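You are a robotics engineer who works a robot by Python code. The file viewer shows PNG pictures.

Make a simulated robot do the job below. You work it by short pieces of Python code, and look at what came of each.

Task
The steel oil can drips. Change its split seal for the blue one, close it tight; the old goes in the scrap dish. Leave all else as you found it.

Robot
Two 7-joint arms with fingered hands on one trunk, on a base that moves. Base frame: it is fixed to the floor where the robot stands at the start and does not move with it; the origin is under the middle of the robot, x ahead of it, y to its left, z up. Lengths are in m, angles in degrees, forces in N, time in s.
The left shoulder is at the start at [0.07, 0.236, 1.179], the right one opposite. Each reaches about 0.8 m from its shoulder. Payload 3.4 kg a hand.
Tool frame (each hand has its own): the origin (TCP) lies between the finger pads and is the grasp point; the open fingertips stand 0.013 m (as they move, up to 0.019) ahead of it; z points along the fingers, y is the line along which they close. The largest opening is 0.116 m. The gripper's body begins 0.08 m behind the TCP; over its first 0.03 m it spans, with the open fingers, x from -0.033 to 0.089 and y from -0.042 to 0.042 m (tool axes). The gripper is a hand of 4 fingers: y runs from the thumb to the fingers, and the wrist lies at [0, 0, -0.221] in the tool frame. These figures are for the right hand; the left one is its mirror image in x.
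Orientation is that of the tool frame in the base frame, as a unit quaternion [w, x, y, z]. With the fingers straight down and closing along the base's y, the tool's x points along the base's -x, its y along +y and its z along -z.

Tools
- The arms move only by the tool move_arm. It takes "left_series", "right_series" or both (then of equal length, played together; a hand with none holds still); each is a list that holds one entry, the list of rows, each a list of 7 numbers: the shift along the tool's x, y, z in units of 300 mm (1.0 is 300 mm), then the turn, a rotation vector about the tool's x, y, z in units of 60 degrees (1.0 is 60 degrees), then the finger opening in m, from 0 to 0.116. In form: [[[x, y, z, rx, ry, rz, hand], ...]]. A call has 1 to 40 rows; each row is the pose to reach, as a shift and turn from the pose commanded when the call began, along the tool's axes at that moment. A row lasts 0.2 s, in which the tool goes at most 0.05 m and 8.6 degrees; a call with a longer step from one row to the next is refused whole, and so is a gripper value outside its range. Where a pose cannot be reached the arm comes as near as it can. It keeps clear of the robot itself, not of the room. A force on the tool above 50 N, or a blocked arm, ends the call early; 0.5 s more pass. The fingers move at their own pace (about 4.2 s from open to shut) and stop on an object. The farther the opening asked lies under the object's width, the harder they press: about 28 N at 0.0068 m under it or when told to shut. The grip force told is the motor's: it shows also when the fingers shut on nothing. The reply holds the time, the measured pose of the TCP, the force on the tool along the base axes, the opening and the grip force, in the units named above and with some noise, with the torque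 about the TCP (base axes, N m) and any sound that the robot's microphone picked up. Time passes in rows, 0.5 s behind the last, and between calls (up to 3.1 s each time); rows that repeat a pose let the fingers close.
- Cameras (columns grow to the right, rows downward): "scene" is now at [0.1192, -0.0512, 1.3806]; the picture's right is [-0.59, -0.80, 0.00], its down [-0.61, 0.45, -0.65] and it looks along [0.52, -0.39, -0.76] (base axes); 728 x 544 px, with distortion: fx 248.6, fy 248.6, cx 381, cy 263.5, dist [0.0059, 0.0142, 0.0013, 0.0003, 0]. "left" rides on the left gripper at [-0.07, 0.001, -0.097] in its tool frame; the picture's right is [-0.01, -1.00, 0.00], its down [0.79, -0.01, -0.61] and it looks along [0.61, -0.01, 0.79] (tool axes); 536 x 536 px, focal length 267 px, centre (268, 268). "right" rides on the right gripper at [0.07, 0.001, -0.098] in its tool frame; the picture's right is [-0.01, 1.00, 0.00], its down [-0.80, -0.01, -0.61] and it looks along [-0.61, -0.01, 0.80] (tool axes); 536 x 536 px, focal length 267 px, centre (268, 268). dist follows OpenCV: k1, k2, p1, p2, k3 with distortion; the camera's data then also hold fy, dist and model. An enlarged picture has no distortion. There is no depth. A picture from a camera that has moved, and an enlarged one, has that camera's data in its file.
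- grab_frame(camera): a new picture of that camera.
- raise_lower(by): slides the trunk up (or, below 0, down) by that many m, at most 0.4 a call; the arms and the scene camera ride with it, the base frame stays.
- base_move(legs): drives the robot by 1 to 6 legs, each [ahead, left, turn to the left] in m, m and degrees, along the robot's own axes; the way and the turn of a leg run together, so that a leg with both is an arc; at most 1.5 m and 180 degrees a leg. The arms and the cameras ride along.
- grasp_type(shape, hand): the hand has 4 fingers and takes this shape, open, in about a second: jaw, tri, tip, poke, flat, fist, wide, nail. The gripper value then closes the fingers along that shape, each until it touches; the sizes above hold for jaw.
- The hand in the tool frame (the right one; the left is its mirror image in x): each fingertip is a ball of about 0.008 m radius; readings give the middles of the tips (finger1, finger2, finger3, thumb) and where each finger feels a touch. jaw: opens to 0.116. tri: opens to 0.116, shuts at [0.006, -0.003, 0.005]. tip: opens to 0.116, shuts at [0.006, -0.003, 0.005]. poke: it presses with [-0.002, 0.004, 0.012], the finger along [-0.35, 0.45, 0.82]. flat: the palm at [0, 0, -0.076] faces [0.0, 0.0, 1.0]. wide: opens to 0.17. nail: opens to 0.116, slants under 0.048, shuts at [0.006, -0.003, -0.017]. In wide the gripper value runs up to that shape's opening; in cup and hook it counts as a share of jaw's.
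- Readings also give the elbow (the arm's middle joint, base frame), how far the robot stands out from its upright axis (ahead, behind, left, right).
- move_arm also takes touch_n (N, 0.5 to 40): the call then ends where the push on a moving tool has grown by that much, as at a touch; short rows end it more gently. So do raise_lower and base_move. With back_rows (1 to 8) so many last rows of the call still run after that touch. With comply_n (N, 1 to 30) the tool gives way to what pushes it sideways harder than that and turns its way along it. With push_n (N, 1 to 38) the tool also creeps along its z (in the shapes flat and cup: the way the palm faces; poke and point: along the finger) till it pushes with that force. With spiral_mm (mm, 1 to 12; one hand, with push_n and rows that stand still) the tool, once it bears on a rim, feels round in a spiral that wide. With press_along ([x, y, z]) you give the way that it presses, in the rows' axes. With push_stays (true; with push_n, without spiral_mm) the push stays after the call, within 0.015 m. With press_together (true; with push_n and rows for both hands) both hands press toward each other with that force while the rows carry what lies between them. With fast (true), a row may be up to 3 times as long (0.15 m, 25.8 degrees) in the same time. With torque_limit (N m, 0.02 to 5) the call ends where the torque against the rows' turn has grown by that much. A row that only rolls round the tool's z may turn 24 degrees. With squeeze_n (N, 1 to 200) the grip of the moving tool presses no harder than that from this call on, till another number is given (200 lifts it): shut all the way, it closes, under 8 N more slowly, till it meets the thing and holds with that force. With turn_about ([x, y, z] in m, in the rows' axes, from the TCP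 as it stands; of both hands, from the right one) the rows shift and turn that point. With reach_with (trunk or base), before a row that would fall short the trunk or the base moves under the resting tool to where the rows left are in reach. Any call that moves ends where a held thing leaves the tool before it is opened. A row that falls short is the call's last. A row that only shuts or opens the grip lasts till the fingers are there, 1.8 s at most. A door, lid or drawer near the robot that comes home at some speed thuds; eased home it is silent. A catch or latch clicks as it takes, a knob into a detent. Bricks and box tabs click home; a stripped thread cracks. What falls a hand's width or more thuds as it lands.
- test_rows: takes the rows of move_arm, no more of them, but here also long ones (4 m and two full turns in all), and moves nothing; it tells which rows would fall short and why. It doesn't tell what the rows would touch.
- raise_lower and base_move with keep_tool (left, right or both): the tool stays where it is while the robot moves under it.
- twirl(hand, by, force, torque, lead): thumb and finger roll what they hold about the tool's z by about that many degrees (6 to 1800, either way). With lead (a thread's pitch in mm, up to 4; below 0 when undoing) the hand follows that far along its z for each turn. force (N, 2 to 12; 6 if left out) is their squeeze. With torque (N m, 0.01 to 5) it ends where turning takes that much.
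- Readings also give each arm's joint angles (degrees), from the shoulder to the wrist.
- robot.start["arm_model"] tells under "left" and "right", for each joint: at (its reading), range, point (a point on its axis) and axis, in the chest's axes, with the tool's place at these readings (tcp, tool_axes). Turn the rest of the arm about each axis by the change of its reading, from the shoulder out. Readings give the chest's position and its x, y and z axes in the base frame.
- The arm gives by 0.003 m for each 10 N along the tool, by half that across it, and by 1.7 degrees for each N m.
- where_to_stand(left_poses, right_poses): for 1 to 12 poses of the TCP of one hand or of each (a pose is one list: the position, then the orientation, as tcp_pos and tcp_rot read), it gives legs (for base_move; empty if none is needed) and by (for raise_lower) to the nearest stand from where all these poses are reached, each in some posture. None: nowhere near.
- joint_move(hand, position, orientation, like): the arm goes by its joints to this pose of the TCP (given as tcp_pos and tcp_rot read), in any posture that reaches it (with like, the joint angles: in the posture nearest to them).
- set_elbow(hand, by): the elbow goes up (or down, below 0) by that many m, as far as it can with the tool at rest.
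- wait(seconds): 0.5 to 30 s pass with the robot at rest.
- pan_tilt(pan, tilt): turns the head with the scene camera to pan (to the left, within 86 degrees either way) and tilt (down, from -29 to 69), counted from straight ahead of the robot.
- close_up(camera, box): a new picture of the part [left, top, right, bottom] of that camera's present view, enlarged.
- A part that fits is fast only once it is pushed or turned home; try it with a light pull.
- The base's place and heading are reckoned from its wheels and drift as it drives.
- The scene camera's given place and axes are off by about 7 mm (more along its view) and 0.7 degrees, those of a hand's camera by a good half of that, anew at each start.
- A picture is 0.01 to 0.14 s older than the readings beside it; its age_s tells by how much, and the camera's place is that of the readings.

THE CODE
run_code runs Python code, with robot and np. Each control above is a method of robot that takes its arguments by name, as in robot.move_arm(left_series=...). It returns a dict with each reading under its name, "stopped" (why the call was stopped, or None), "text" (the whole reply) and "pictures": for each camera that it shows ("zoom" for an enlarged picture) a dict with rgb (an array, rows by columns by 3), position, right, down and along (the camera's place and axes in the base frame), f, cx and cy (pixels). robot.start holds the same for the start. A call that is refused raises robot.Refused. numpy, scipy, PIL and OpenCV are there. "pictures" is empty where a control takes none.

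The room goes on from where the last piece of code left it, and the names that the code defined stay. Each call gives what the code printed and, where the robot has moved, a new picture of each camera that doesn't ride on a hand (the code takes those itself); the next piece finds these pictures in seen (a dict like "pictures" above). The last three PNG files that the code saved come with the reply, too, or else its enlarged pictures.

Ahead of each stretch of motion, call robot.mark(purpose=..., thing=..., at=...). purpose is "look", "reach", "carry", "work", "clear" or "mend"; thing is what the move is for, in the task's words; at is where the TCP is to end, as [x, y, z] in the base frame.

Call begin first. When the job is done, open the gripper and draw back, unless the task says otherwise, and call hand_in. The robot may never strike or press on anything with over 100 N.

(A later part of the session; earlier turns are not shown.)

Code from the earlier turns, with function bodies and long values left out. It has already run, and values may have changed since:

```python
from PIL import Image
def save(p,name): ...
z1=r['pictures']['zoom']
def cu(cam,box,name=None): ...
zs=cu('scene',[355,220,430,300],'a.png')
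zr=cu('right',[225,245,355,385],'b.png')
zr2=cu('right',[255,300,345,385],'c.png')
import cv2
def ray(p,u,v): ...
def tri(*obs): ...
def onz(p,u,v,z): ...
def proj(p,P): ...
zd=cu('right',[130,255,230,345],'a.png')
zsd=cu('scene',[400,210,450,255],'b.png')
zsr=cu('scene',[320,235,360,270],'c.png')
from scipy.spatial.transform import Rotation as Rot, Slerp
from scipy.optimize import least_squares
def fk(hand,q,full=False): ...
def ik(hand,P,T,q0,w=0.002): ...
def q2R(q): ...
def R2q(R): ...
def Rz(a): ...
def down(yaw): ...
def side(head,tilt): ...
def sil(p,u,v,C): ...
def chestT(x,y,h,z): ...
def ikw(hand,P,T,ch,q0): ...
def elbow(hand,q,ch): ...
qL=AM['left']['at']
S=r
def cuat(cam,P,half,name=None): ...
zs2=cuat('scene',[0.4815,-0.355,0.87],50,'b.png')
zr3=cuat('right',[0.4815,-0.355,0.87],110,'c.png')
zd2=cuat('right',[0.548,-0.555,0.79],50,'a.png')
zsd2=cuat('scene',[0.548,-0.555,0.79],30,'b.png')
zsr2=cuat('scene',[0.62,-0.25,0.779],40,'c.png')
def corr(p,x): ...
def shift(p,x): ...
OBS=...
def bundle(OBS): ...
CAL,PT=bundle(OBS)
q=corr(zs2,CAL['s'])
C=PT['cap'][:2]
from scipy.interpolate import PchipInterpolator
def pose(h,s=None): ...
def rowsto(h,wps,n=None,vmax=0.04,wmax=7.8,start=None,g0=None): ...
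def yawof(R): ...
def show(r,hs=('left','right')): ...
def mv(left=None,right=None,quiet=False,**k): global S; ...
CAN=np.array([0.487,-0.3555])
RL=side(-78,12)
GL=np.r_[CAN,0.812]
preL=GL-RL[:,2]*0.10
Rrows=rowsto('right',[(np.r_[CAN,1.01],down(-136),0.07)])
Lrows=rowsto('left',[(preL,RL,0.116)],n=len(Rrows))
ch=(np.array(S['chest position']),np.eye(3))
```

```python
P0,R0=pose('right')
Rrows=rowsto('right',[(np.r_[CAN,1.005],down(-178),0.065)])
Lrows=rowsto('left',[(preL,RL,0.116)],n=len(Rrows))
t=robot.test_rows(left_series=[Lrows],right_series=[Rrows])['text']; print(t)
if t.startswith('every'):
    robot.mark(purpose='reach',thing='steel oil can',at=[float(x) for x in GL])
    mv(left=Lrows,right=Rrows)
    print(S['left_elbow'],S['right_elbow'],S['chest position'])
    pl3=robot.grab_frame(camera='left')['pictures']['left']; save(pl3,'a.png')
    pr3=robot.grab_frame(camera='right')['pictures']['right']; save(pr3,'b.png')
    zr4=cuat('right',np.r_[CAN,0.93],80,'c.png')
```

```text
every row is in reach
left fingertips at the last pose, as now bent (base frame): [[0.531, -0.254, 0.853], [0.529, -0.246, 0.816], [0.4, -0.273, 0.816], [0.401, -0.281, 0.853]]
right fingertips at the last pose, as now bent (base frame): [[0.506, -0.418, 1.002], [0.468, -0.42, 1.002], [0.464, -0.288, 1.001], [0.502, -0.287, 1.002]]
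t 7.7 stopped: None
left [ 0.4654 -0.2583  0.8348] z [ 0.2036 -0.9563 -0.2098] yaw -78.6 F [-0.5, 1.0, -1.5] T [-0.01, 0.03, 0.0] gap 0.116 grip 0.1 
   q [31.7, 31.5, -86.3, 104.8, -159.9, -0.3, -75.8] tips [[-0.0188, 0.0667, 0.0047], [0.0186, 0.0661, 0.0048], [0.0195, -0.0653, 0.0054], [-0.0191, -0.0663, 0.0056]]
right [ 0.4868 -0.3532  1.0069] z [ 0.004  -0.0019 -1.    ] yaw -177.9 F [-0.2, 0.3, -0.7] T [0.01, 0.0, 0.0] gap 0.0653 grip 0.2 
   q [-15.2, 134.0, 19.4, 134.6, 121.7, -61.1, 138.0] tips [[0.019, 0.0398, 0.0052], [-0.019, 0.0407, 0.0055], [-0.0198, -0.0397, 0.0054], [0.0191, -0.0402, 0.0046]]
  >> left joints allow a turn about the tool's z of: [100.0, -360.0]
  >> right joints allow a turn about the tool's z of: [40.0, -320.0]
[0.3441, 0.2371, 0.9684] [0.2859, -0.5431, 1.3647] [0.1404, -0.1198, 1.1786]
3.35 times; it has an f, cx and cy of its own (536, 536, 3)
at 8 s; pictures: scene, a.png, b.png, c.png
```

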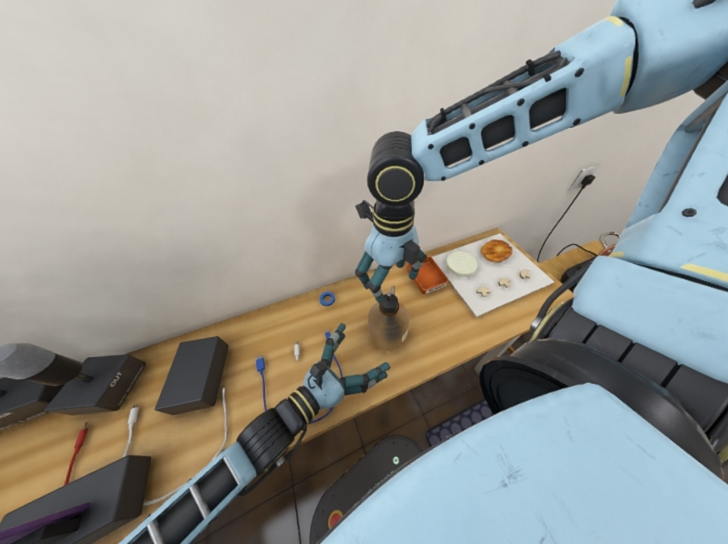

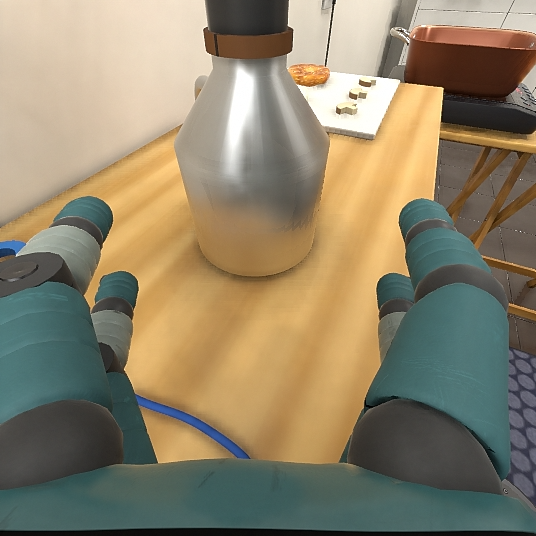

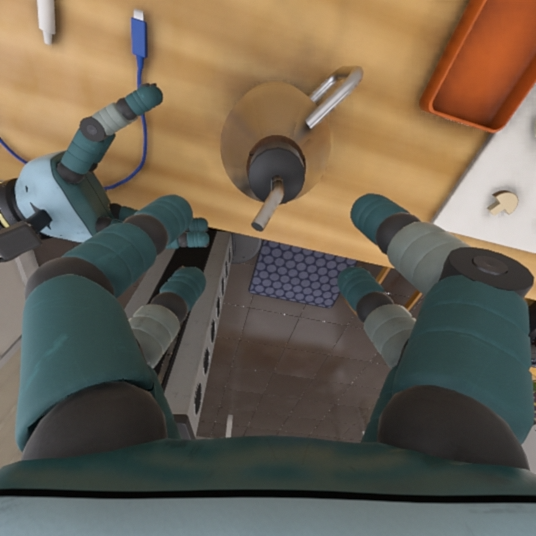

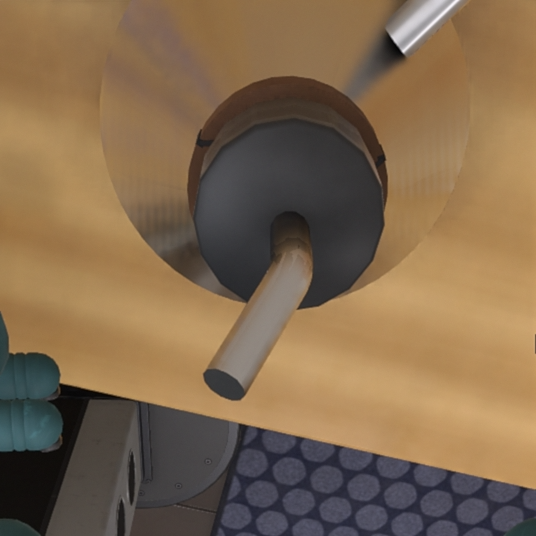

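```python
zl1=cu('left',[180,0,320,140],'a.png')
zs3=cuat('scene',np.r_[CAN,0.98],55,'b.png')
zr5=cu('right',[90,0,190,100],'c.png')
```

```text
3.83 times; it has an f, cx and cy of its own (536, 536, 3)
4.94 times; it has an f, cx and cy of its own (543, 728, 3)
5.36 times; it has an f, cx and cy of its own (536, 536, 3)
at 8 s; pictures: a.png, b.png, c.png
```

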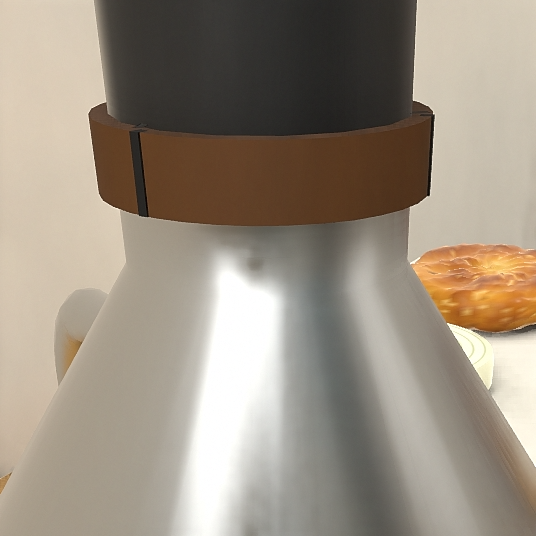

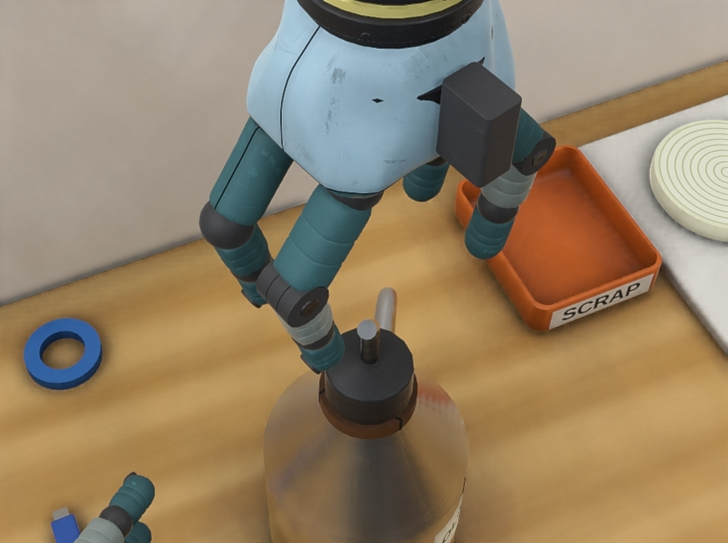

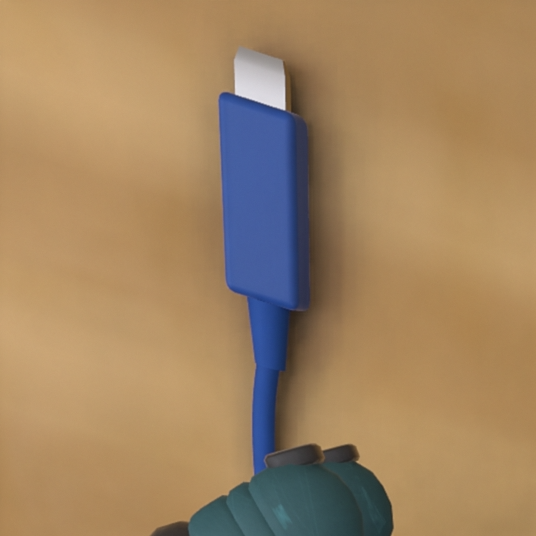

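```python
OBS['tip']+=[('r',1,zr4,224,384),('s',1,zs3,366.5,330)]
OBS['cap']+=[('r',1,zr4,289,214)]
OBS['crack']+=[('l',1,zl1,433,115)]
OBS['crackA']=[('l',1,zl1,135,131),('r',1,zr4,198,141),('s',1,zs2,314,243)]
OBS['plug']+=[('r',1,zr5,259,54)]
OBS['ring']+=[('s',1,zs3,62,350)]
CAL,PT=bundle(OBS)
C=PT['cap'][:2]
q=corr(zl1,CAL['l'])
print([sil(q,u,v,C) for u,v in [(89,113),(434,109),(98,198),(429,193),(94,5),(417,5),(126,260),(408,258)]])
q=corr(pl3,CAL['l'])
print([sil(q,u,v,C) for u,v in [(175,146),(329,140),(199,240),(314,238)]])
q=corr(zr4,CAL['r'])
print([sil(q,u,v,C) for u,v in [(100,110),(470,125),(194,210),(385,215)]])
```

```text
cost 11.267853243722472 
 [-0.0031 -0.0061 -0.0005  0.0031 -0.0032  0.005 ] [-0.0015  0.0013  0.0018  0.0012 -0.0064 -0.0055] [ 0.0047  0.0002  0.0011 -0.0004  0.0015  0.0013] [-0.0016  0.0024 -0.001 ]
tip [ 0.48   -0.3455  0.9693] [0.0007 0.0008 0.0019]
cap [ 0.4921 -0.357   0.9178] [0.0007 0.0008 0.0022]
ring [ 0.6798 -0.2767  0.7696] [0.0029 0.0016 0.0038]
crack [ 0.4685 -0.3578  0.9   ] [0.0008 0.0009 0.0022]
lt [ 0.4413 -0.3608  0.8242] [0.0009 0.0008 0.0028]
lb [ 0.4413 -0.3606  0.7899] [0.0009 0.0009 0.003 ]
plug [ 0.5907 -0.2274  0.7678] [0.0015 0.0018 0.0033]
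d1 [ 0.5199 -0.5191  0.7847] [0.0015 0.0011 0.0034]
d2 [ 0.5044 -0.5875  0.7845] [0.0016 0.0017 0.0037]
d3 [ 0.5196 -0.5191  0.7671] [0.0015 0.0011 0.0035]
d4 [ 0.5044 -0.5879  0.7666] [0.0016 0.0017 0.0038]
crackA [ 0.5018 -0.3368  0.9001] [0.0007 0.0009 0.0021]
[(0.022, 0.8999), (-0.0236, 0.9003), (0.0223, 0.8912), (-0.0236, 0.8916), (0.0197, 0.9099), (-0.0207, 0.91), (0.0196, 0.884), (-0.0211, 0.8841)]
[(0.0494, 0.847), (-0.0506, 0.8491), (0.0496, 0.7674), (-0.0526, 0.7666)]
[(-0.0416, 0.9454), (0.0374, 0.9514), (-0.0195, 0.93), (0.0182, 0.9387)]
at 8 s; pictures: none, as the robot has not moved
```

```python
CAN=np.array([0.4915,-0.357]); RL=side(-77,5); GL=np.r_[CAN,0.821]-RL[:,2]*0.004
Lrows=rowsto('left',[(GL-RL[:,2]*0.05,side(-77,7),0.116),(GL,RL,0.116)],vmax=0.018)
t=robot.test_rows(left_series=[Lrows])['text']; print(t,len(Lrows))
if t.startswith('every'):
    robot.mark(purpose='reach',thing='steel oil can',at=[float(x) for x in GL])
    last=Lrows[-1][:6]
    mv(left=Lrows+[last+[0.085]]*2,squeeze_n=28)
    print(S['left_elbow'],S['right_elbow'],S['chest position'])
    pl4=robot.grab_frame(camera='left')['pictures']['left']; save(pl4,'a.png')
    pr4=robot.grab_frame(camera='right')['pictures']['right']; save(pr4,'b.png')
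    zr6=cuat('right',np.r_[CAN,0.93],80,'c.png')
```

```text
every row is in reach
left fingertips at the last pose, as now bent (base frame): [[0.555, -0.345, 0.841], [0.554, -0.342, 0.803], [0.426, -0.372, 0.803], [0.426, -0.375, 0.841]] 7
t 10.5 stopped: None
left [ 0.4891 -0.3544  0.8223] z [ 0.2249 -0.9706 -0.0856] yaw -76.1 F [-0.2, 0.0, -0.3] T [0.0, -0.03, 0.09] gap 0.0966 grip 27.8 
   q [33.5, 9.9, -89.1, 79.5, -142.0, -11.6, -92.7] tips [[-0.0194, 0.0562, 0.0053], [0.0196, 0.0543, 0.0057], [0.0188, -0.0536, 0.0058], [-0.0187, -0.0526, 0.005]]
right [ 0.4868 -0.3534  1.0068] z [ 0.004  -0.0019 -1.    ] yaw -177.9 F [-0.2, 0.0, 0.2] T [0.01, 0.02, -0.04] gap 0.0653 grip 0.0 
   q [-15.1, 133.9, 19.5, 134.6, 121.7, -61.1, 138.0] tips [[0.019, 0.0398, 0.0052], [-0.019, 0.0407, 0.0055], [-0.0198, -0.0397, 0.0054], [0.0191, -0.0402, 0.0046]]
  >> left_mean force: [-0.01, 1.14, 0.4]
  >> left_touch: [[-0.0189, 0.0508, 0.0036], [0.0185, 0.0498, 0.0041], [0.0193, -0.0491, 0.0021], [-0.019, -0.0488, -0.0009]]
  >> right_mean force: [0.4, 0.01, 0.27]
  >> left joints allow a turn about the tool's z of: [90.0, -290.0]
[0.3599, 0.1366, 0.9505] [0.2855, -0.5445, 1.3595] [0.1405, -0.1202, 1.1784]
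3.35 times; it has an f, cx and cy of its own (536, 536, 3)
at 11 s; pictures: scene, a.png, b.png, c.png
```

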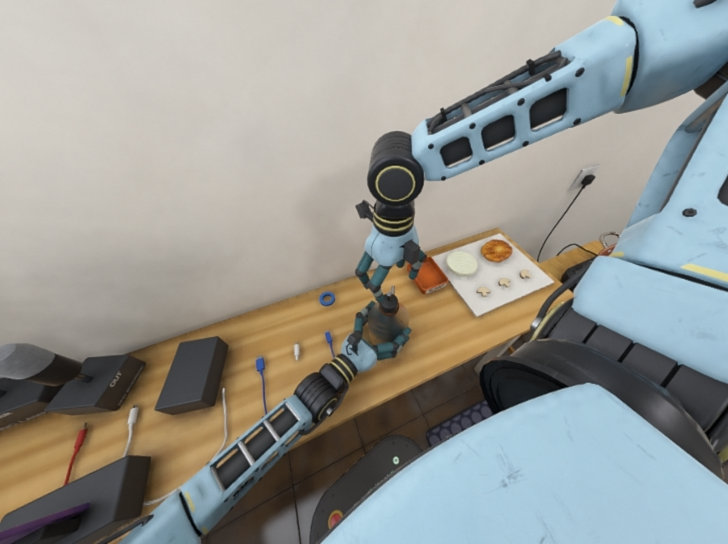

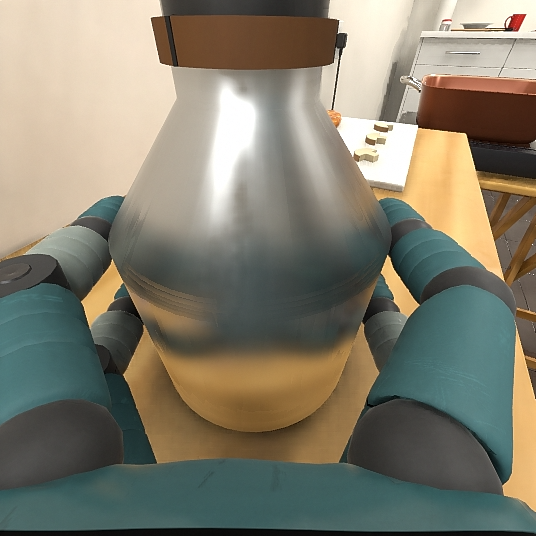

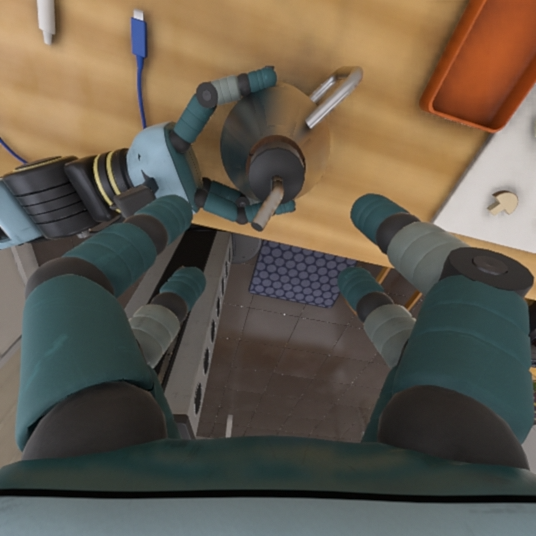

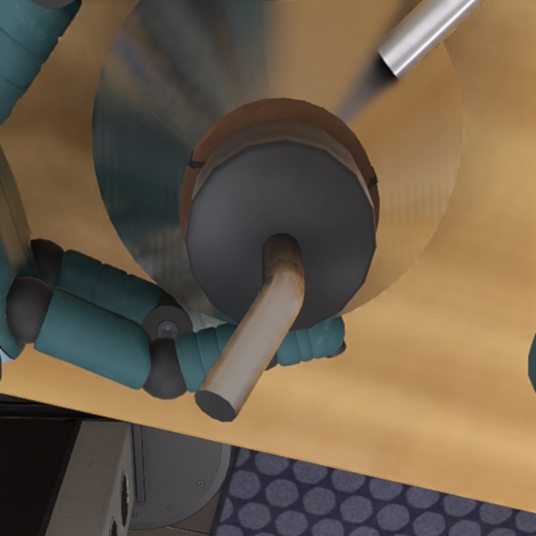

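```python
c=onz(corr(zr6,CAL['r']),281,235,0.9178); print(c)
CAN=c[:2].copy()
tgt=np.r_[CAN,0.916]
Rrows=rowsto('right',[(np.r_[CAN,0.97],down(-178),0.062),(tgt,down(-178),0.045)],vmax=0.018)
t=robot.test_rows(right_series=[Rrows])['text']; print(t,len(Rrows))
def gf(cam,name=None):
    p=robot.grab_frame(camera=cam)['pictures'][cam]
    if name: save(p,name)
    return p
if t.startswith('every'):
    robot.mark(purpose='reach',thing='cap of the oil can',at=[float(x) for x in tgt])
    mv(right=Rrows)
    print(S['left_elbow'],S['right_elbow'],S['chest position'])
    pl5=gf('left','a.png'); pr5=gf('right','b.png'); zs5=cuat('scene',np.r_[CAN,0.92],40,'c.png')
```

```text
[ 0.4924 -0.3568  0.9178]
every row is in reach
right fingertips at the last pose, as now bent (base frame): [[0.511, -0.396, 0.911], [0.473, -0.398, 0.911], [0.47, -0.317, 0.911], [0.508, -0.316, 0.911]] 6
t 12.2 stopped: None
left [ 0.4891 -0.3544  0.8224] z [ 0.2268 -0.97   -0.0876] yaw -76.2 F [-0.1, 0.5, 0.0] T [0.05, 0.02, 0.04] gap 0.0966 grip 28.5 
   q [34.3, 10.0, -90.2, 79.6, -138.1, -12.0, -95.7] tips [[-0.0194, 0.0562, 0.0053], [0.0196, 0.0543, 0.0057], [0.0188, -0.0536, 0.0058], [-0.0187, -0.0526, 0.005]]
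right [ 0.4906 -0.3564  0.915 ] z [-0.002 -0.002 -1.   ] yaw -177.9 F [0.8, -0.4, 1.0] T [0.01, -0.01, 0.02] gap 0.0433 grip 0.0 
   q [-34.5, 133.4, 19.7, 133.5, 103.6, -51.2, 147.4] tips [[0.0195, 0.03, 0.0049], [-0.0186, 0.0302, 0.0055], [-0.0193, -0.0302, 0.0037], [0.0187, -0.0308, 0.0049]]
  >> left_touch: [[-0.0192, 0.0512, 0.0036], [0.0192, 0.0503, 0.0043], [0.0194, -0.0494, 0.002], [-0.0187, -0.0496, -0.0005]]
  >> right joints allow a turn about the tool's z of: [30.0, -320.0]
[0.3627, 0.1345, 0.953] [0.3396, -0.5473, 1.3243] [0.1406, -0.1202, 1.1782]
6.79 times; it has an f, cx and cy of its own (543, 728, 3)
at 12 s; pictures: scene, a.png, b.png, c.png
```

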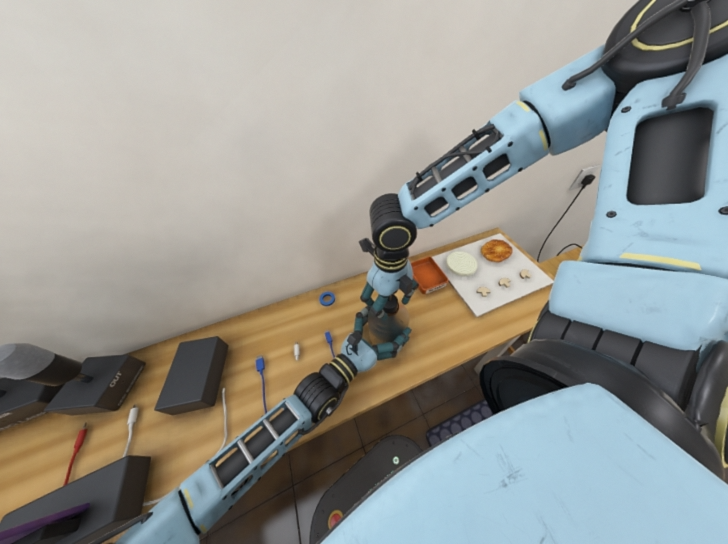

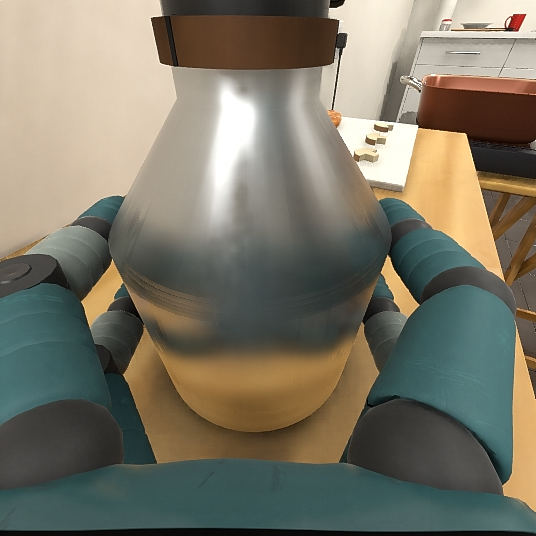

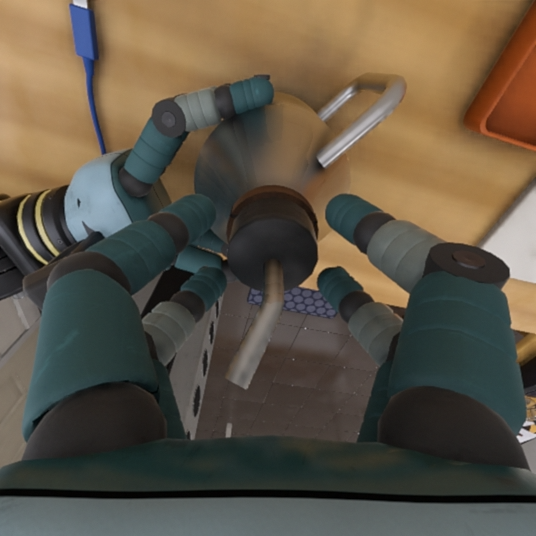

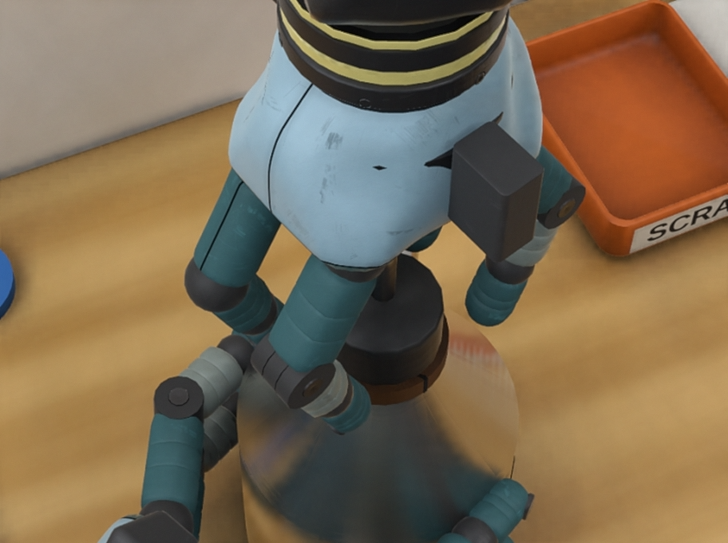

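```python
zr7=cu('right',[160,170,390,400],'a.png')
print(proj(corr(zr7,CAL['r']),np.r_[CAN,0.9178]))
P,R=pose('right')
im=np.array(zr7['rgb']).copy(); q=corr(zr7,CAL['r'])
def circ(im,q,c,r,col,R=np.eye(3)):
    a=np.linspace(0,2*np.pi,60); pts=np.array(c)+(R@np.c_[r*np.cos(a),r*np.sin(a),0*a].T).T
    cv2.polylines(im,[np.round(proj(q,pts)*16).astype(np.int32)],True,col,1,cv2.LINE_AA,4)
circ(im,q,np.r_[CAN,0.9178],0.02,(0,255,0));circ(im,q,np.r_[CAN,0.900],0.0228,(255,255,0))
for tp in S['right_fingertips']:
    X=P+R@np.array(tp); u,v=proj(q,X); cv2.circle(im,(int(u),int(v)),int(0.008*q['f']/((X-q['position'])@q['along'])),(255,0,0),1)
Image.fromarray(im).save('b.png')
```

```text
2.33 times; it has an f, cx and cy of its own (536, 536, 3)
[262.3552 202.5937]
at 12 s; pictures: a.png, b.png
```

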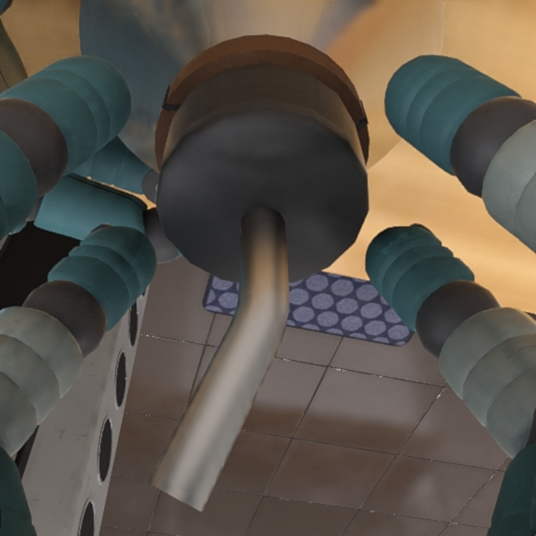

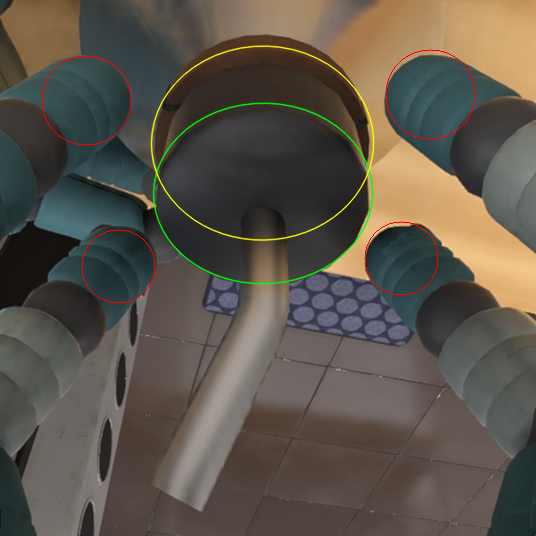

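```python
def row(d=(0,0,0),rz=0,g=0,h='right'):
    P,R=pose(h); return [float(x) for x in np.r_[R.T@np.array(d,float)/0.3,0,0,rz/60,g]]
robot.mark(purpose='reach',thing='cap of the oil can',at=[float(x) for x in np.r_[CAN,0.915]])
mv(right=[row((0.001,-0.0003,-0.0005),0,0.008)]*2,squeeze_n=28)
zr8=cu('right',[160,170,390,400],'a.png'); pl6=gf('left','b.png')
```

```text
t 13.7 stopped: None
left [ 0.4895 -0.3547  0.8225] z [ 0.22   -0.9717 -0.0865] yaw -77.0 F [0.1, 0.9, 0.9] T [0.02, -0.07, -0.04] gap 0.0966 grip 28.1 
   q [34.6, 10.0, -90.4, 79.7, -138.1, -12.2, -95.4] tips [[-0.0194, 0.0562, 0.0053], [0.0196, 0.0543, 0.0057], [0.0188, -0.0536, 0.0058], [-0.0187, -0.0526, 0.005]]
right [ 0.4905 -0.3559  0.9134] z [-0.0039 -0.0041 -1.    ] yaw -177.8 F [0.2, -0.5, -3.8] T [-0.07, 0.09, 0.04] gap 0.0179 grip 28.5 
   q [-34.8, 133.6, 19.8, 133.3, 103.6, -51.1, 147.3] tips [[0.0191, 0.0156, 0.004], [-0.0188, 0.0165, 0.004], [-0.0192, -0.0161, 0.0037], [0.0213, -0.0115, 0.0034]]
  >> left_touch: [[-0.0198, 0.0513, 0.0038], [0.0185, 0.0504, 0.0042], [0.0189, -0.049, 0.0029], [-0.0193, -0.049, -0.0008]]
  >> right_touch: [[0.0152, 0.0128, 0.0041], [-0.0152, 0.0128, 0.0036], [-0.0145, -0.0129, 0.0042], [0.016, -0.0107, 0.0021]]
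  >> right joints allow a turn about the tool's z of: [30.0, -320.0]
2.33 times; it has an f, cx and cy of its own (536, 536, 3)
at 14 s; pictures: scene, a.png, b.png
```

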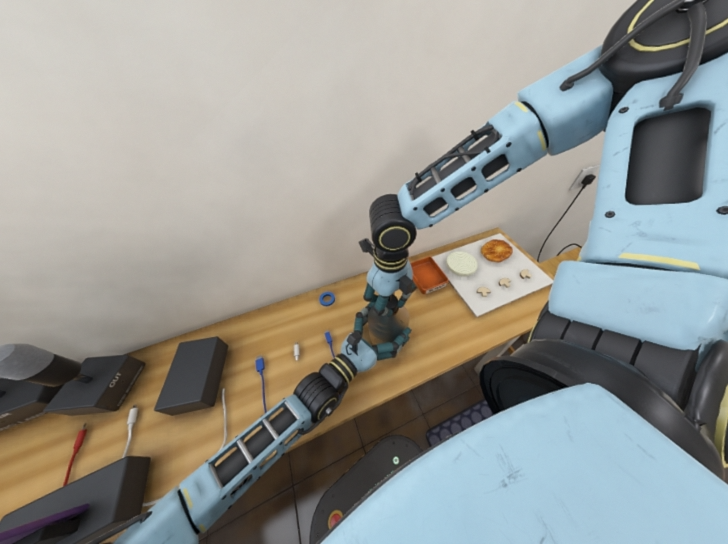

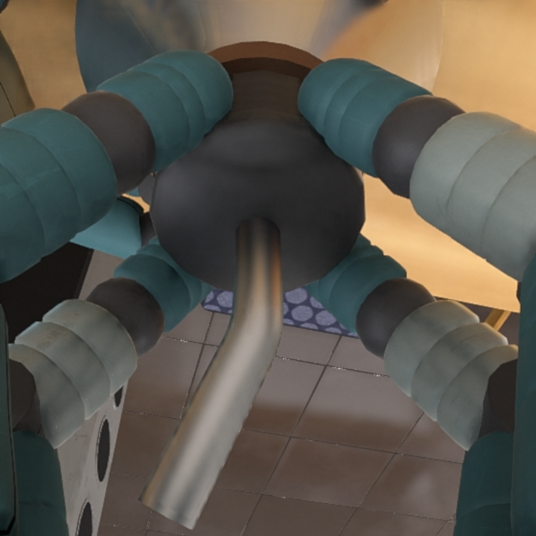

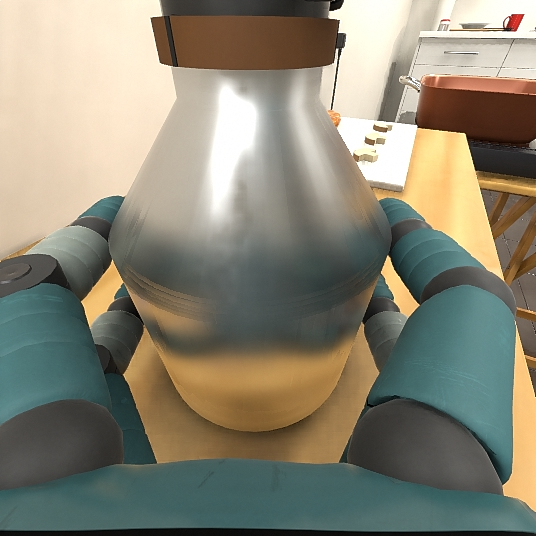

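```python
CAPGRIP=pose('right')
robot.mark(purpose='work',thing='cap of the oil can',at=[float(x) for x in CAPGRIP[0]])
angs=[4,10,18,28,40,55,70]
mv(right=[[0,0,-0.003*a/360/0.3,0,0,-a/60,0.008] for a in angs],torque_limit=2.0)
zr9=cu('right',[160,170,390,400],'a.png'); pl7=gf('left','b.png'); gf('right','c.png');
```

```text
t 15.7 stopped: None
left [ 0.4893 -0.3547  0.8224] z [ 0.2249 -0.9706 -0.0856] yaw -76.1 F [0.3, 0.0, 2.0] T [0.06, -0.01, 0.03] gap 0.0966 grip 27.9 
   q [34.3, 10.0, -90.2, 79.7, -138.1, -12.0, -95.6] tips [[-0.0194, 0.0562, 0.0053], [0.0196, 0.0543, 0.0057], [0.0188, -0.0536, 0.0058], [-0.0187, -0.0526, 0.005]]
right [ 0.4908 -0.356   0.9139] z [-0.0025 -0.0068 -1.    ] yaw -107.8 F [-0.3, -0.7, -5.5] T [-0.12, -0.03, -0.04] gap 0.0178 grip 28.1 
   q [-37.8, 128.5, 23.9, 133.4, 99.7, -56.1, 78.8] tips [[0.0191, 0.0156, 0.004], [-0.0188, 0.0165, 0.004], [-0.0192, -0.0161, 0.0037], [0.0213, -0.0115, 0.0034]]
  >> left_touch: [[-0.0194, 0.0511, 0.0038], [0.0186, 0.0492, 0.0043], [0.0183, -0.0488, 0.0022], [-0.0192, -0.0485, -0.0007]]
  >> right_touch: [[0.0151, 0.012, 0.0032], [-0.0148, 0.0133, 0.0035], [-0.0151, -0.0135, 0.0037], [0.0162, -0.0111, 0.002]]
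  >> right joints allow a turn about the tool's z of: [100.0, -250.0]
2.33 times; it has an f, cx and cy of its own (536, 536, 3)
at 16 s; pictures: scene, a.png, b.png, c.png
```

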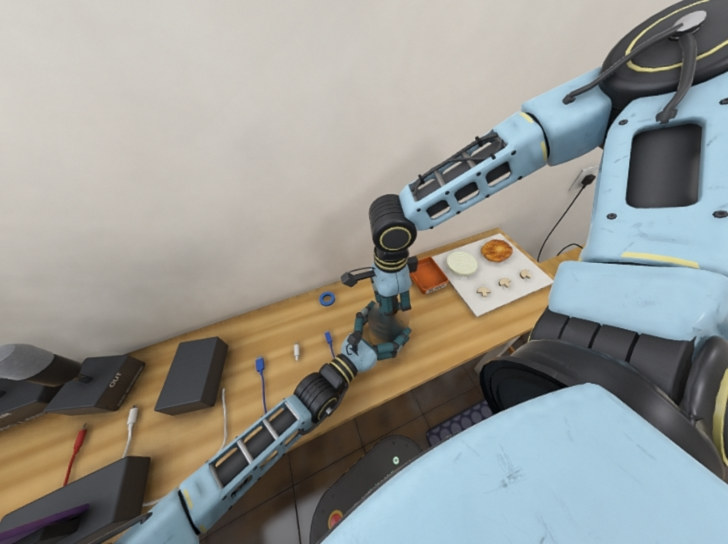

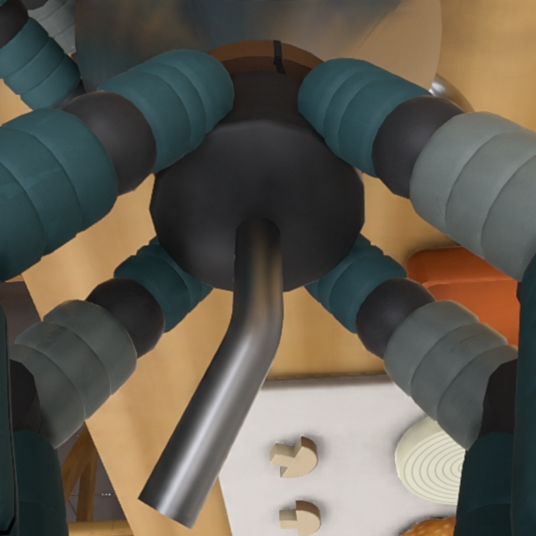

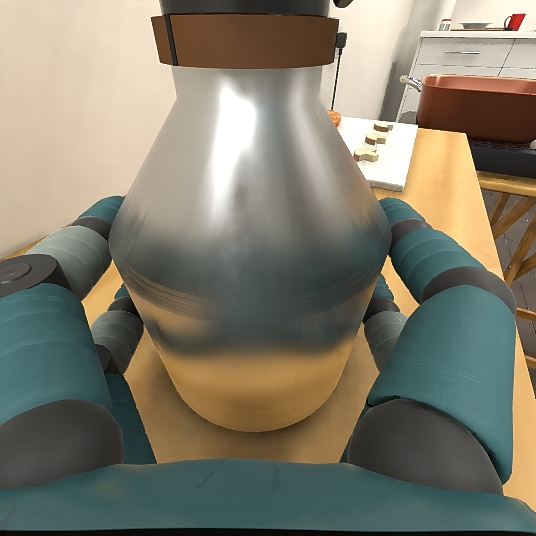

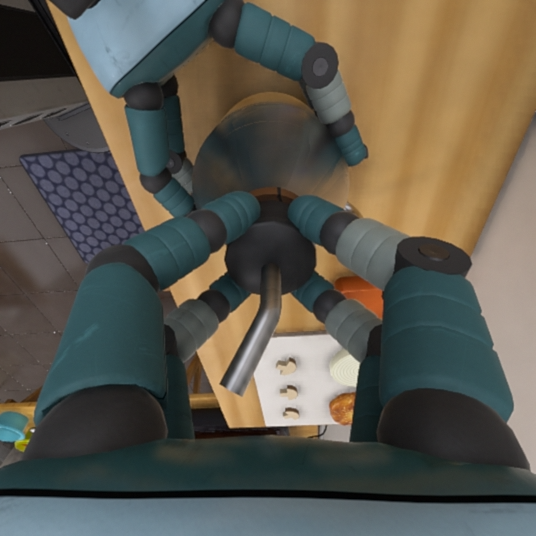

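```python
def turnrows(total,rise,g,step=21,hold=0):
    N=int(np.ceil(abs(total)/step))+1
    w=np.minimum(1,np.minimum(np.arange(1,N+1),np.arange(N,0,-1))/2); s=np.cumsum(w)/w.sum()
    rows=[[0,0,float(-rise*k/0.3),0,0,float(-total*k/60),g] for k in s]
    return rows+[rows[-1]]*hold
rows=turnrows(238,0.0018,0.008)
t=robot.test_rows(right_series=[rows])['text']; print(t)
if t.startswith('every'):
    mv(right=rows,torque_limit=1.0)
    zr10=cu('right',[160,170,390,400],'a.png'); pl8=gf('left','b.png'); gf('right','c.png');
```

```text
every row is in reach
right fingertips at the last pose, as now bent (base frame): [[0.492, -0.381, 0.914], [0.467, -0.353, 0.914], [0.492, -0.332, 0.914], [0.514, -0.365, 0.915]]
t 18.7 stopped: None
left [ 0.4903 -0.3544  0.8218] z [ 0.2257 -0.9707 -0.0827] yaw -75.1 F [3.6, 0.1, 2.6] T [-0.04, 0.04, 0.07] gap 0.0972 grip 28.4 
   q [34.5, 10.0, -90.3, 79.5, -138.0, -12.3, -95.4] tips [[-0.0194, 0.0562, 0.0053], [0.0196, 0.0543, 0.0057], [0.0188, -0.0536, 0.0058], [-0.0187, -0.0526, 0.005]]
right [ 0.4913 -0.357   0.9174] z [-0.0089 -0.0003 -1.    ] yaw 130.2 F [-3.8, -0.2, -2.2] T [0.05, 0.17, -0.04] gap 0.0178 grip 28.0 
   q [-44.8, 120.8, 32.7, 133.1, 95.6, -64.2, -158.7] tips [[0.0191, 0.0156, 0.004], [-0.0188, 0.0165, 0.004], [-0.0192, -0.0161, 0.0037], [0.0213, -0.0115, 0.0034]]
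  >> left_touch: [[-0.0194, 0.0509, 0.0042], [0.0196, 0.0502, 0.0039], [0.0189, -0.0489, 0.0013], [-0.0188, -0.0492, -0.001]]
  >> right_touch: [[0.0151, 0.0119, 0.003], [-0.0148, 0.0131, 0.0047], [-0.0151, -0.0131, 0.0038], [0.0157, -0.0109, 0.002]]
  >> right joints allow a turn about the tool's z of: [340.0, -10.0]
2.33 times; it has an f, cx and cy of its own (536, 536, 3)
at 19 s; pictures: scene, a.png, b.png, c.png
```

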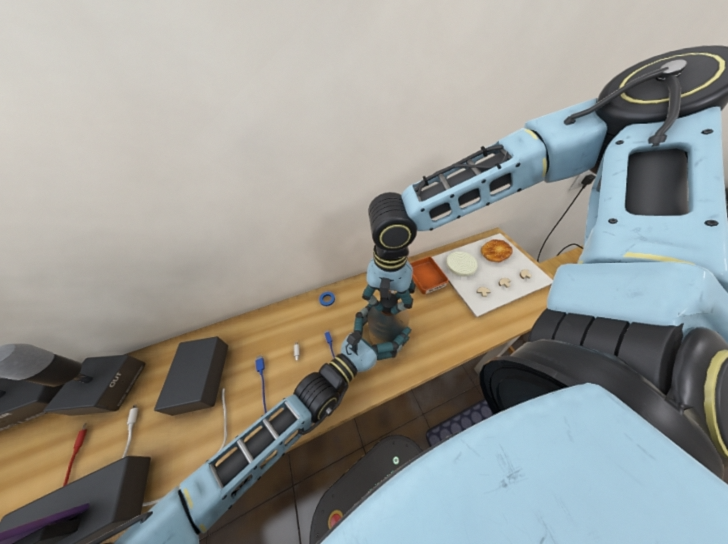

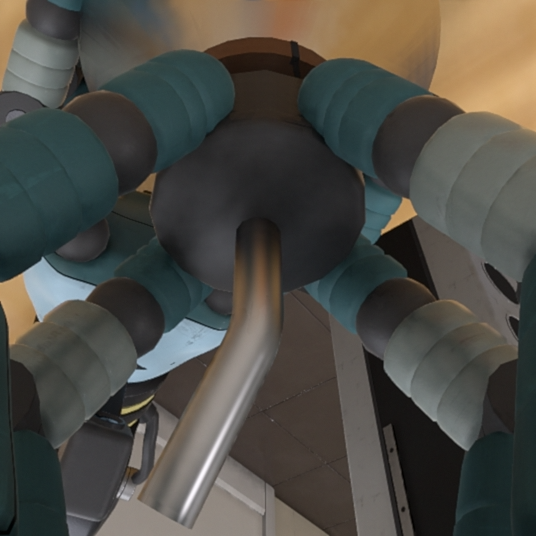

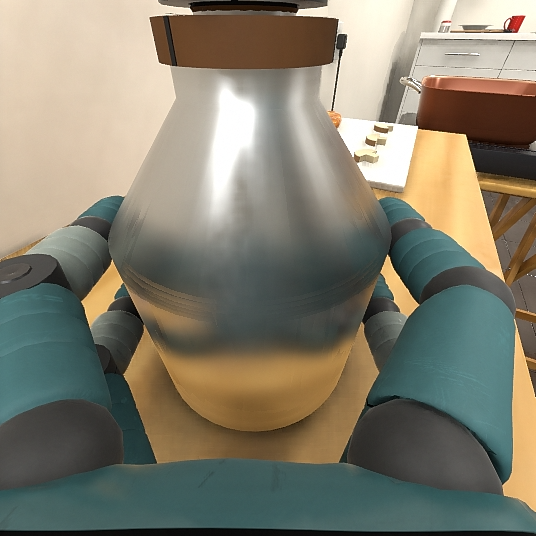

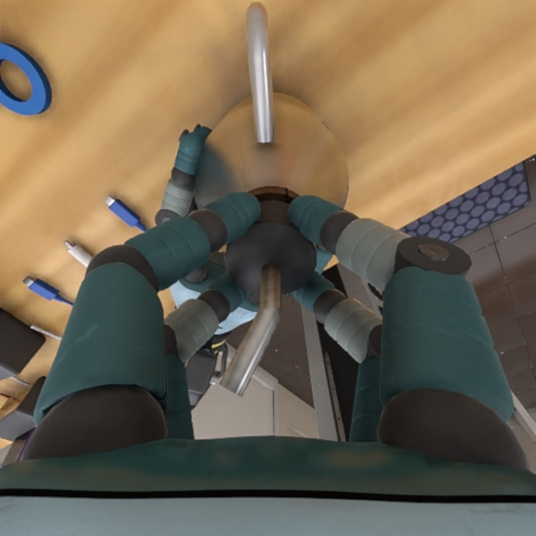

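```python
zl2=cu('left',[140,0,360,220],'a.png')
zr_ring=cu('right',[0,20,110,130],'b.png')
mv(right=[[0,0,-d/0.3,0,0,0,0.008] for d in (0.001,0.002,0.003,0.003)],touch_n=6)
zl3=cu('left',[140,0,360,220],'c.png')
```

```text
2.44 times; it has an f, cx and cy of its own (536, 536, 3)
4.87 times; it has an f, cx and cy of its own (536, 536, 3)
t 19.9 stopped: stopped in row 4 (right hand): the force on the tool changed by as much as was asked; the commanded pose now lies on the row's line, as far along as the tool got
left [ 0.4899 -0.3542  0.8217] z [ 0.2199 -0.9718 -0.0847] yaw -75.5 F [1.2, 1.3, 0.2] T [0.0, -0.02, 0.02] gap 0.0972 grip 28.3 
   q [34.4, 10.0, -90.3, 79.7, -138.1, -12.1, -95.6] tips [[-0.0194, 0.0562, 0.0053], [0.0196, 0.0543, 0.0057], [0.0188, -0.0536, 0.0058], [-0.0187, -0.0526, 0.005]]
right [ 0.4908 -0.3579  0.9164] z [-0.0081  0.0016 -1.    ] yaw 129.9 F [-1.4, 0.2, -5.5] T [0.09, 0.06, 0.01] gap 0.0178 grip 27.8 
   q [-44.7, 120.6, 32.6, 133.1, 95.9, -64.2, -158.7] tips [[0.0191, 0.0156, 0.004], [-0.0188, 0.0165, 0.004], [-0.0192, -0.0161, 0.0037], [0.0213, -0.0115, 0.0034]]
  >> left_touch: [[-0.018, 0.0512, 0.0038], [0.0188, 0.0499, 0.0044], [0.0193, -0.0503, 0.0015], [-0.0196, -0.0493, -0.0017]]
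  >> right_touch: [[0.0148, 0.0127, 0.0031], [-0.0148, 0.0128, 0.0044], [-0.0156, -0.0124, 0.0042], [0.0152, -0.0109, 0.0029]]
  >> right joints allow a turn about the tool's z of: [340.0, -10.0]
  >> stopped in row 4 (right hand): the force on the tool changed by as much as was asked; the commanded pose now lies on the row's line, as far along as the tool got
2.44 times; it has an f, cx and cy of its own (536, 536, 3)
at 20 s; pictures: scene, a.png, b.png, c.png
```

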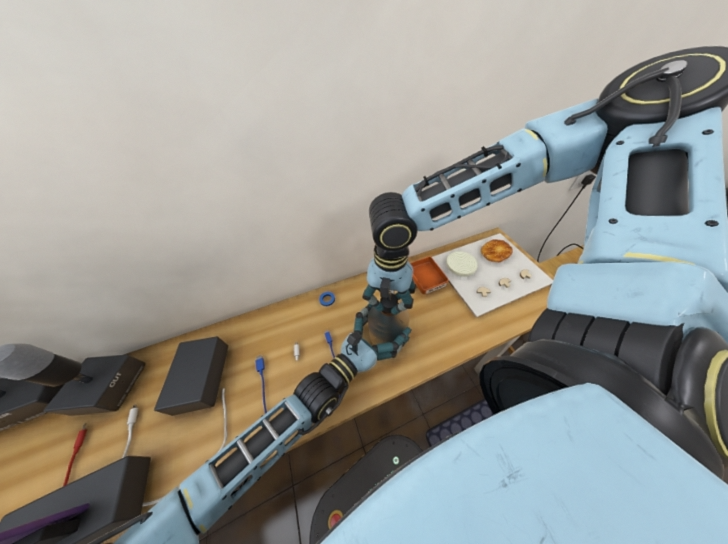

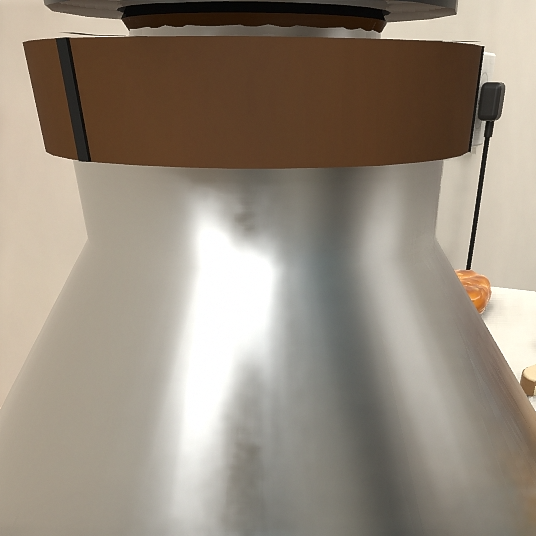

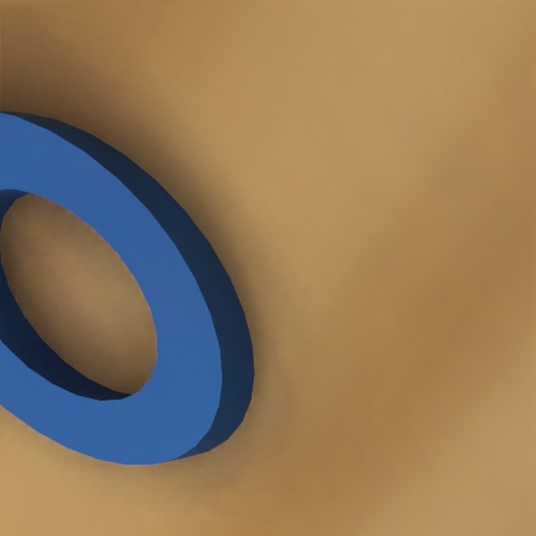

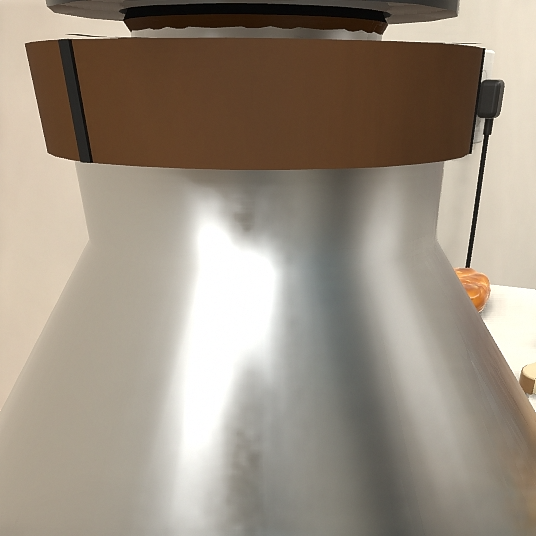

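```python
robot.mark(purpose='work',thing='cap of the oil can',at=[0.491,-0.357,0.917])
rows=[[0,0,0,0,0,0,0.038]]+turnrows(-240,0.0,0.038,step=23)
rows+=[rows[-1][:6]+[0.008]]
mv(right=rows,squeeze_n=20)
zr11=cu('right',[160,170,390,400],'a.png'); zl4=cu('left',[140,0,360,220],'b.png')
```

```text
t 25.6 stopped: None
left [ 0.4899 -0.3546  0.8219] z [ 0.2218 -0.9712 -0.0867] yaw -75.6 F [-0.1, 0.1, -0.8] T [0.01, 0.07, -0.05] gap 0.0972 grip 27.9 
   q [34.6, 9.9, -90.4, 79.5, -138.0, -12.2, -95.4] tips [[-0.0191, 0.0554, 0.0052], [0.0196, 0.0543, 0.0057], [0.0188, -0.0536, 0.0058], [-0.0187, -0.0526, 0.005]]
right [ 0.491  -0.3582  0.9163] z [-0.0056  0.001  -1.    ] yaw -110.0 F [-0.7, -0.5, -0.3] T [0.0, -0.04, 0.06] gap 0.0218 grip 13.8 
   q [-36.5, 129.7, 22.5, 133.3, 101.3, -54.9, 80.0] tips [[0.0187, 0.0163, 0.0046], [-0.0194, 0.0167, 0.0041], [-0.0188, -0.0163, 0.0028], [0.0184, -0.0159, 0.0027]]
  >> left_touch: [[-0.0194, 0.0517, 0.0036], [0.0192, 0.0504, 0.0042], [0.0184, -0.0491, 0.0015], [-0.0196, -0.049, -0.0008]]
  >> right_touch: [[0.014, 0.0136, 0.0031], [-0.0154, 0.013, 0.0046], [-0.0142, -0.0128, 0.0029], [0.0158, -0.0121, 0.0032]]
  >> right joints allow a turn about the tool's z of: [100.0, -250.0]
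2.33 times; it has an f, cx and cy of its own (536, 536, 3)
2.44 times; it has an f, cx and cy of its own (536, 536, 3)
at 26 s; pictures: scene, a.png, b.png
```

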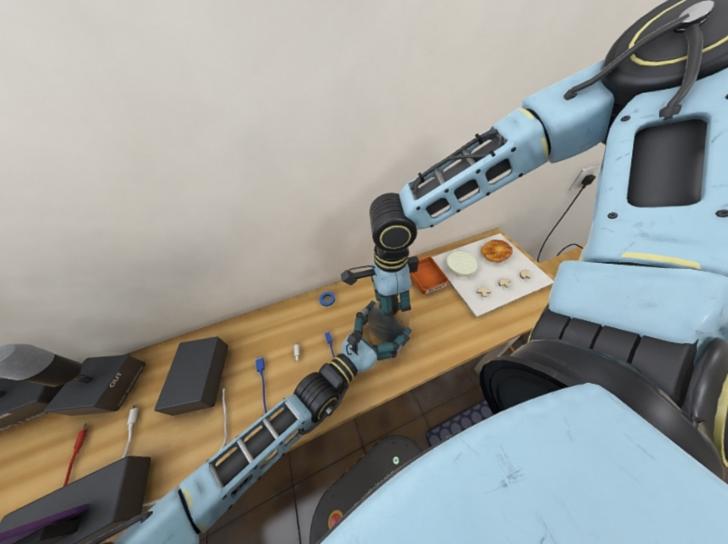

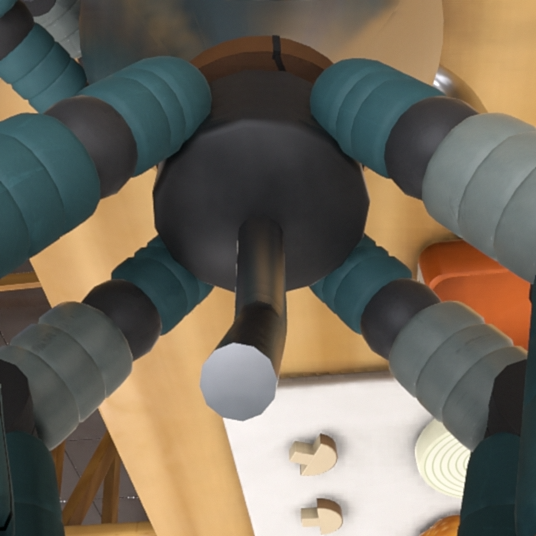

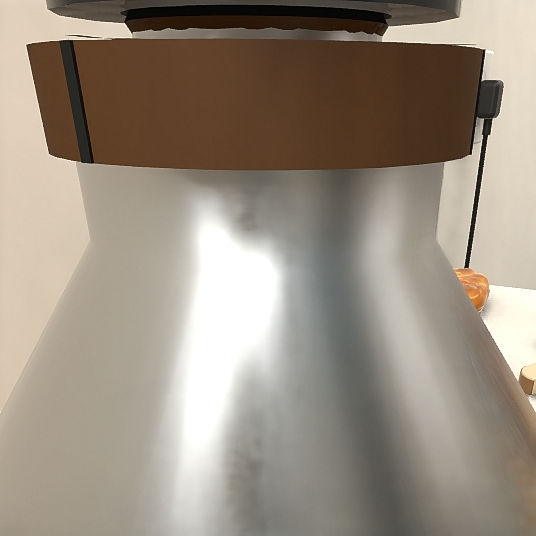

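```python
mv(right=turnrows(120,0.003,0.008,hold=2),torque_limit=1.0)
zr12=cu('right',[160,170,390,400],'a.png'); zl5=cu('left',[140,0,360,220],'b.png')
```

```text
t 27.5 stopped: None
left [ 0.4899 -0.3548  0.8215] z [ 0.2249 -0.9706 -0.0856] yaw -76.1 F [0.6, -0.7, 1.2] T [0.07, 0.03, 0.01] gap 0.0972 grip 28.0 
   q [34.4, 10.0, -90.1, 79.7, -138.1, -11.9, -95.7] tips [[-0.0191, 0.0554, 0.0052], [0.0196, 0.0543, 0.0057], [0.0188, -0.0536, 0.0058], [-0.0187, -0.0526, 0.005]]
right [ 0.4921 -0.3583  0.9182] z [-0.006  -0.0005 -1.    ] yaw 10.0 F [-0.1, 0.1, -4.4] T [-0.02, -0.03, -0.04] gap 0.0219 grip 19.6 
   q [-40.7, 123.7, 28.2, 133.3, 97.8, -60.8, -39.1] tips [[0.0188, 0.0157, 0.0036], [-0.0188, 0.0158, 0.0032], [-0.019, -0.0147, 0.0028], [0.0184, -0.0159, 0.0027]]
  >> left_mean force: [0.04, -0.84, 0.73]
  >> left_touch: [[-0.019, 0.0505, 0.0038], [0.0196, 0.0498, 0.0034], [0.0192, -0.0491, 0.0017], [-0.0191, -0.0488, -0.0007]]
  >> right_mean force: [0.55, 0.33, -4.51]
  >> right_touch: [[0.0148, 0.013, 0.0029], [-0.0162, 0.0122, 0.0031], [-0.0159, -0.0123, 0.003], [0.0158, -0.0115, 0.0033]]
  >> right joints allow a turn about the tool's z of: [220.0, -130.0]
2.33 times; it has an f, cx and cy of its own (536, 536, 3)
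2.44 times; it has an f, cx and cy of its own (536, 536, 3)
at 28 s; pictures: scene, a.png, b.png
```

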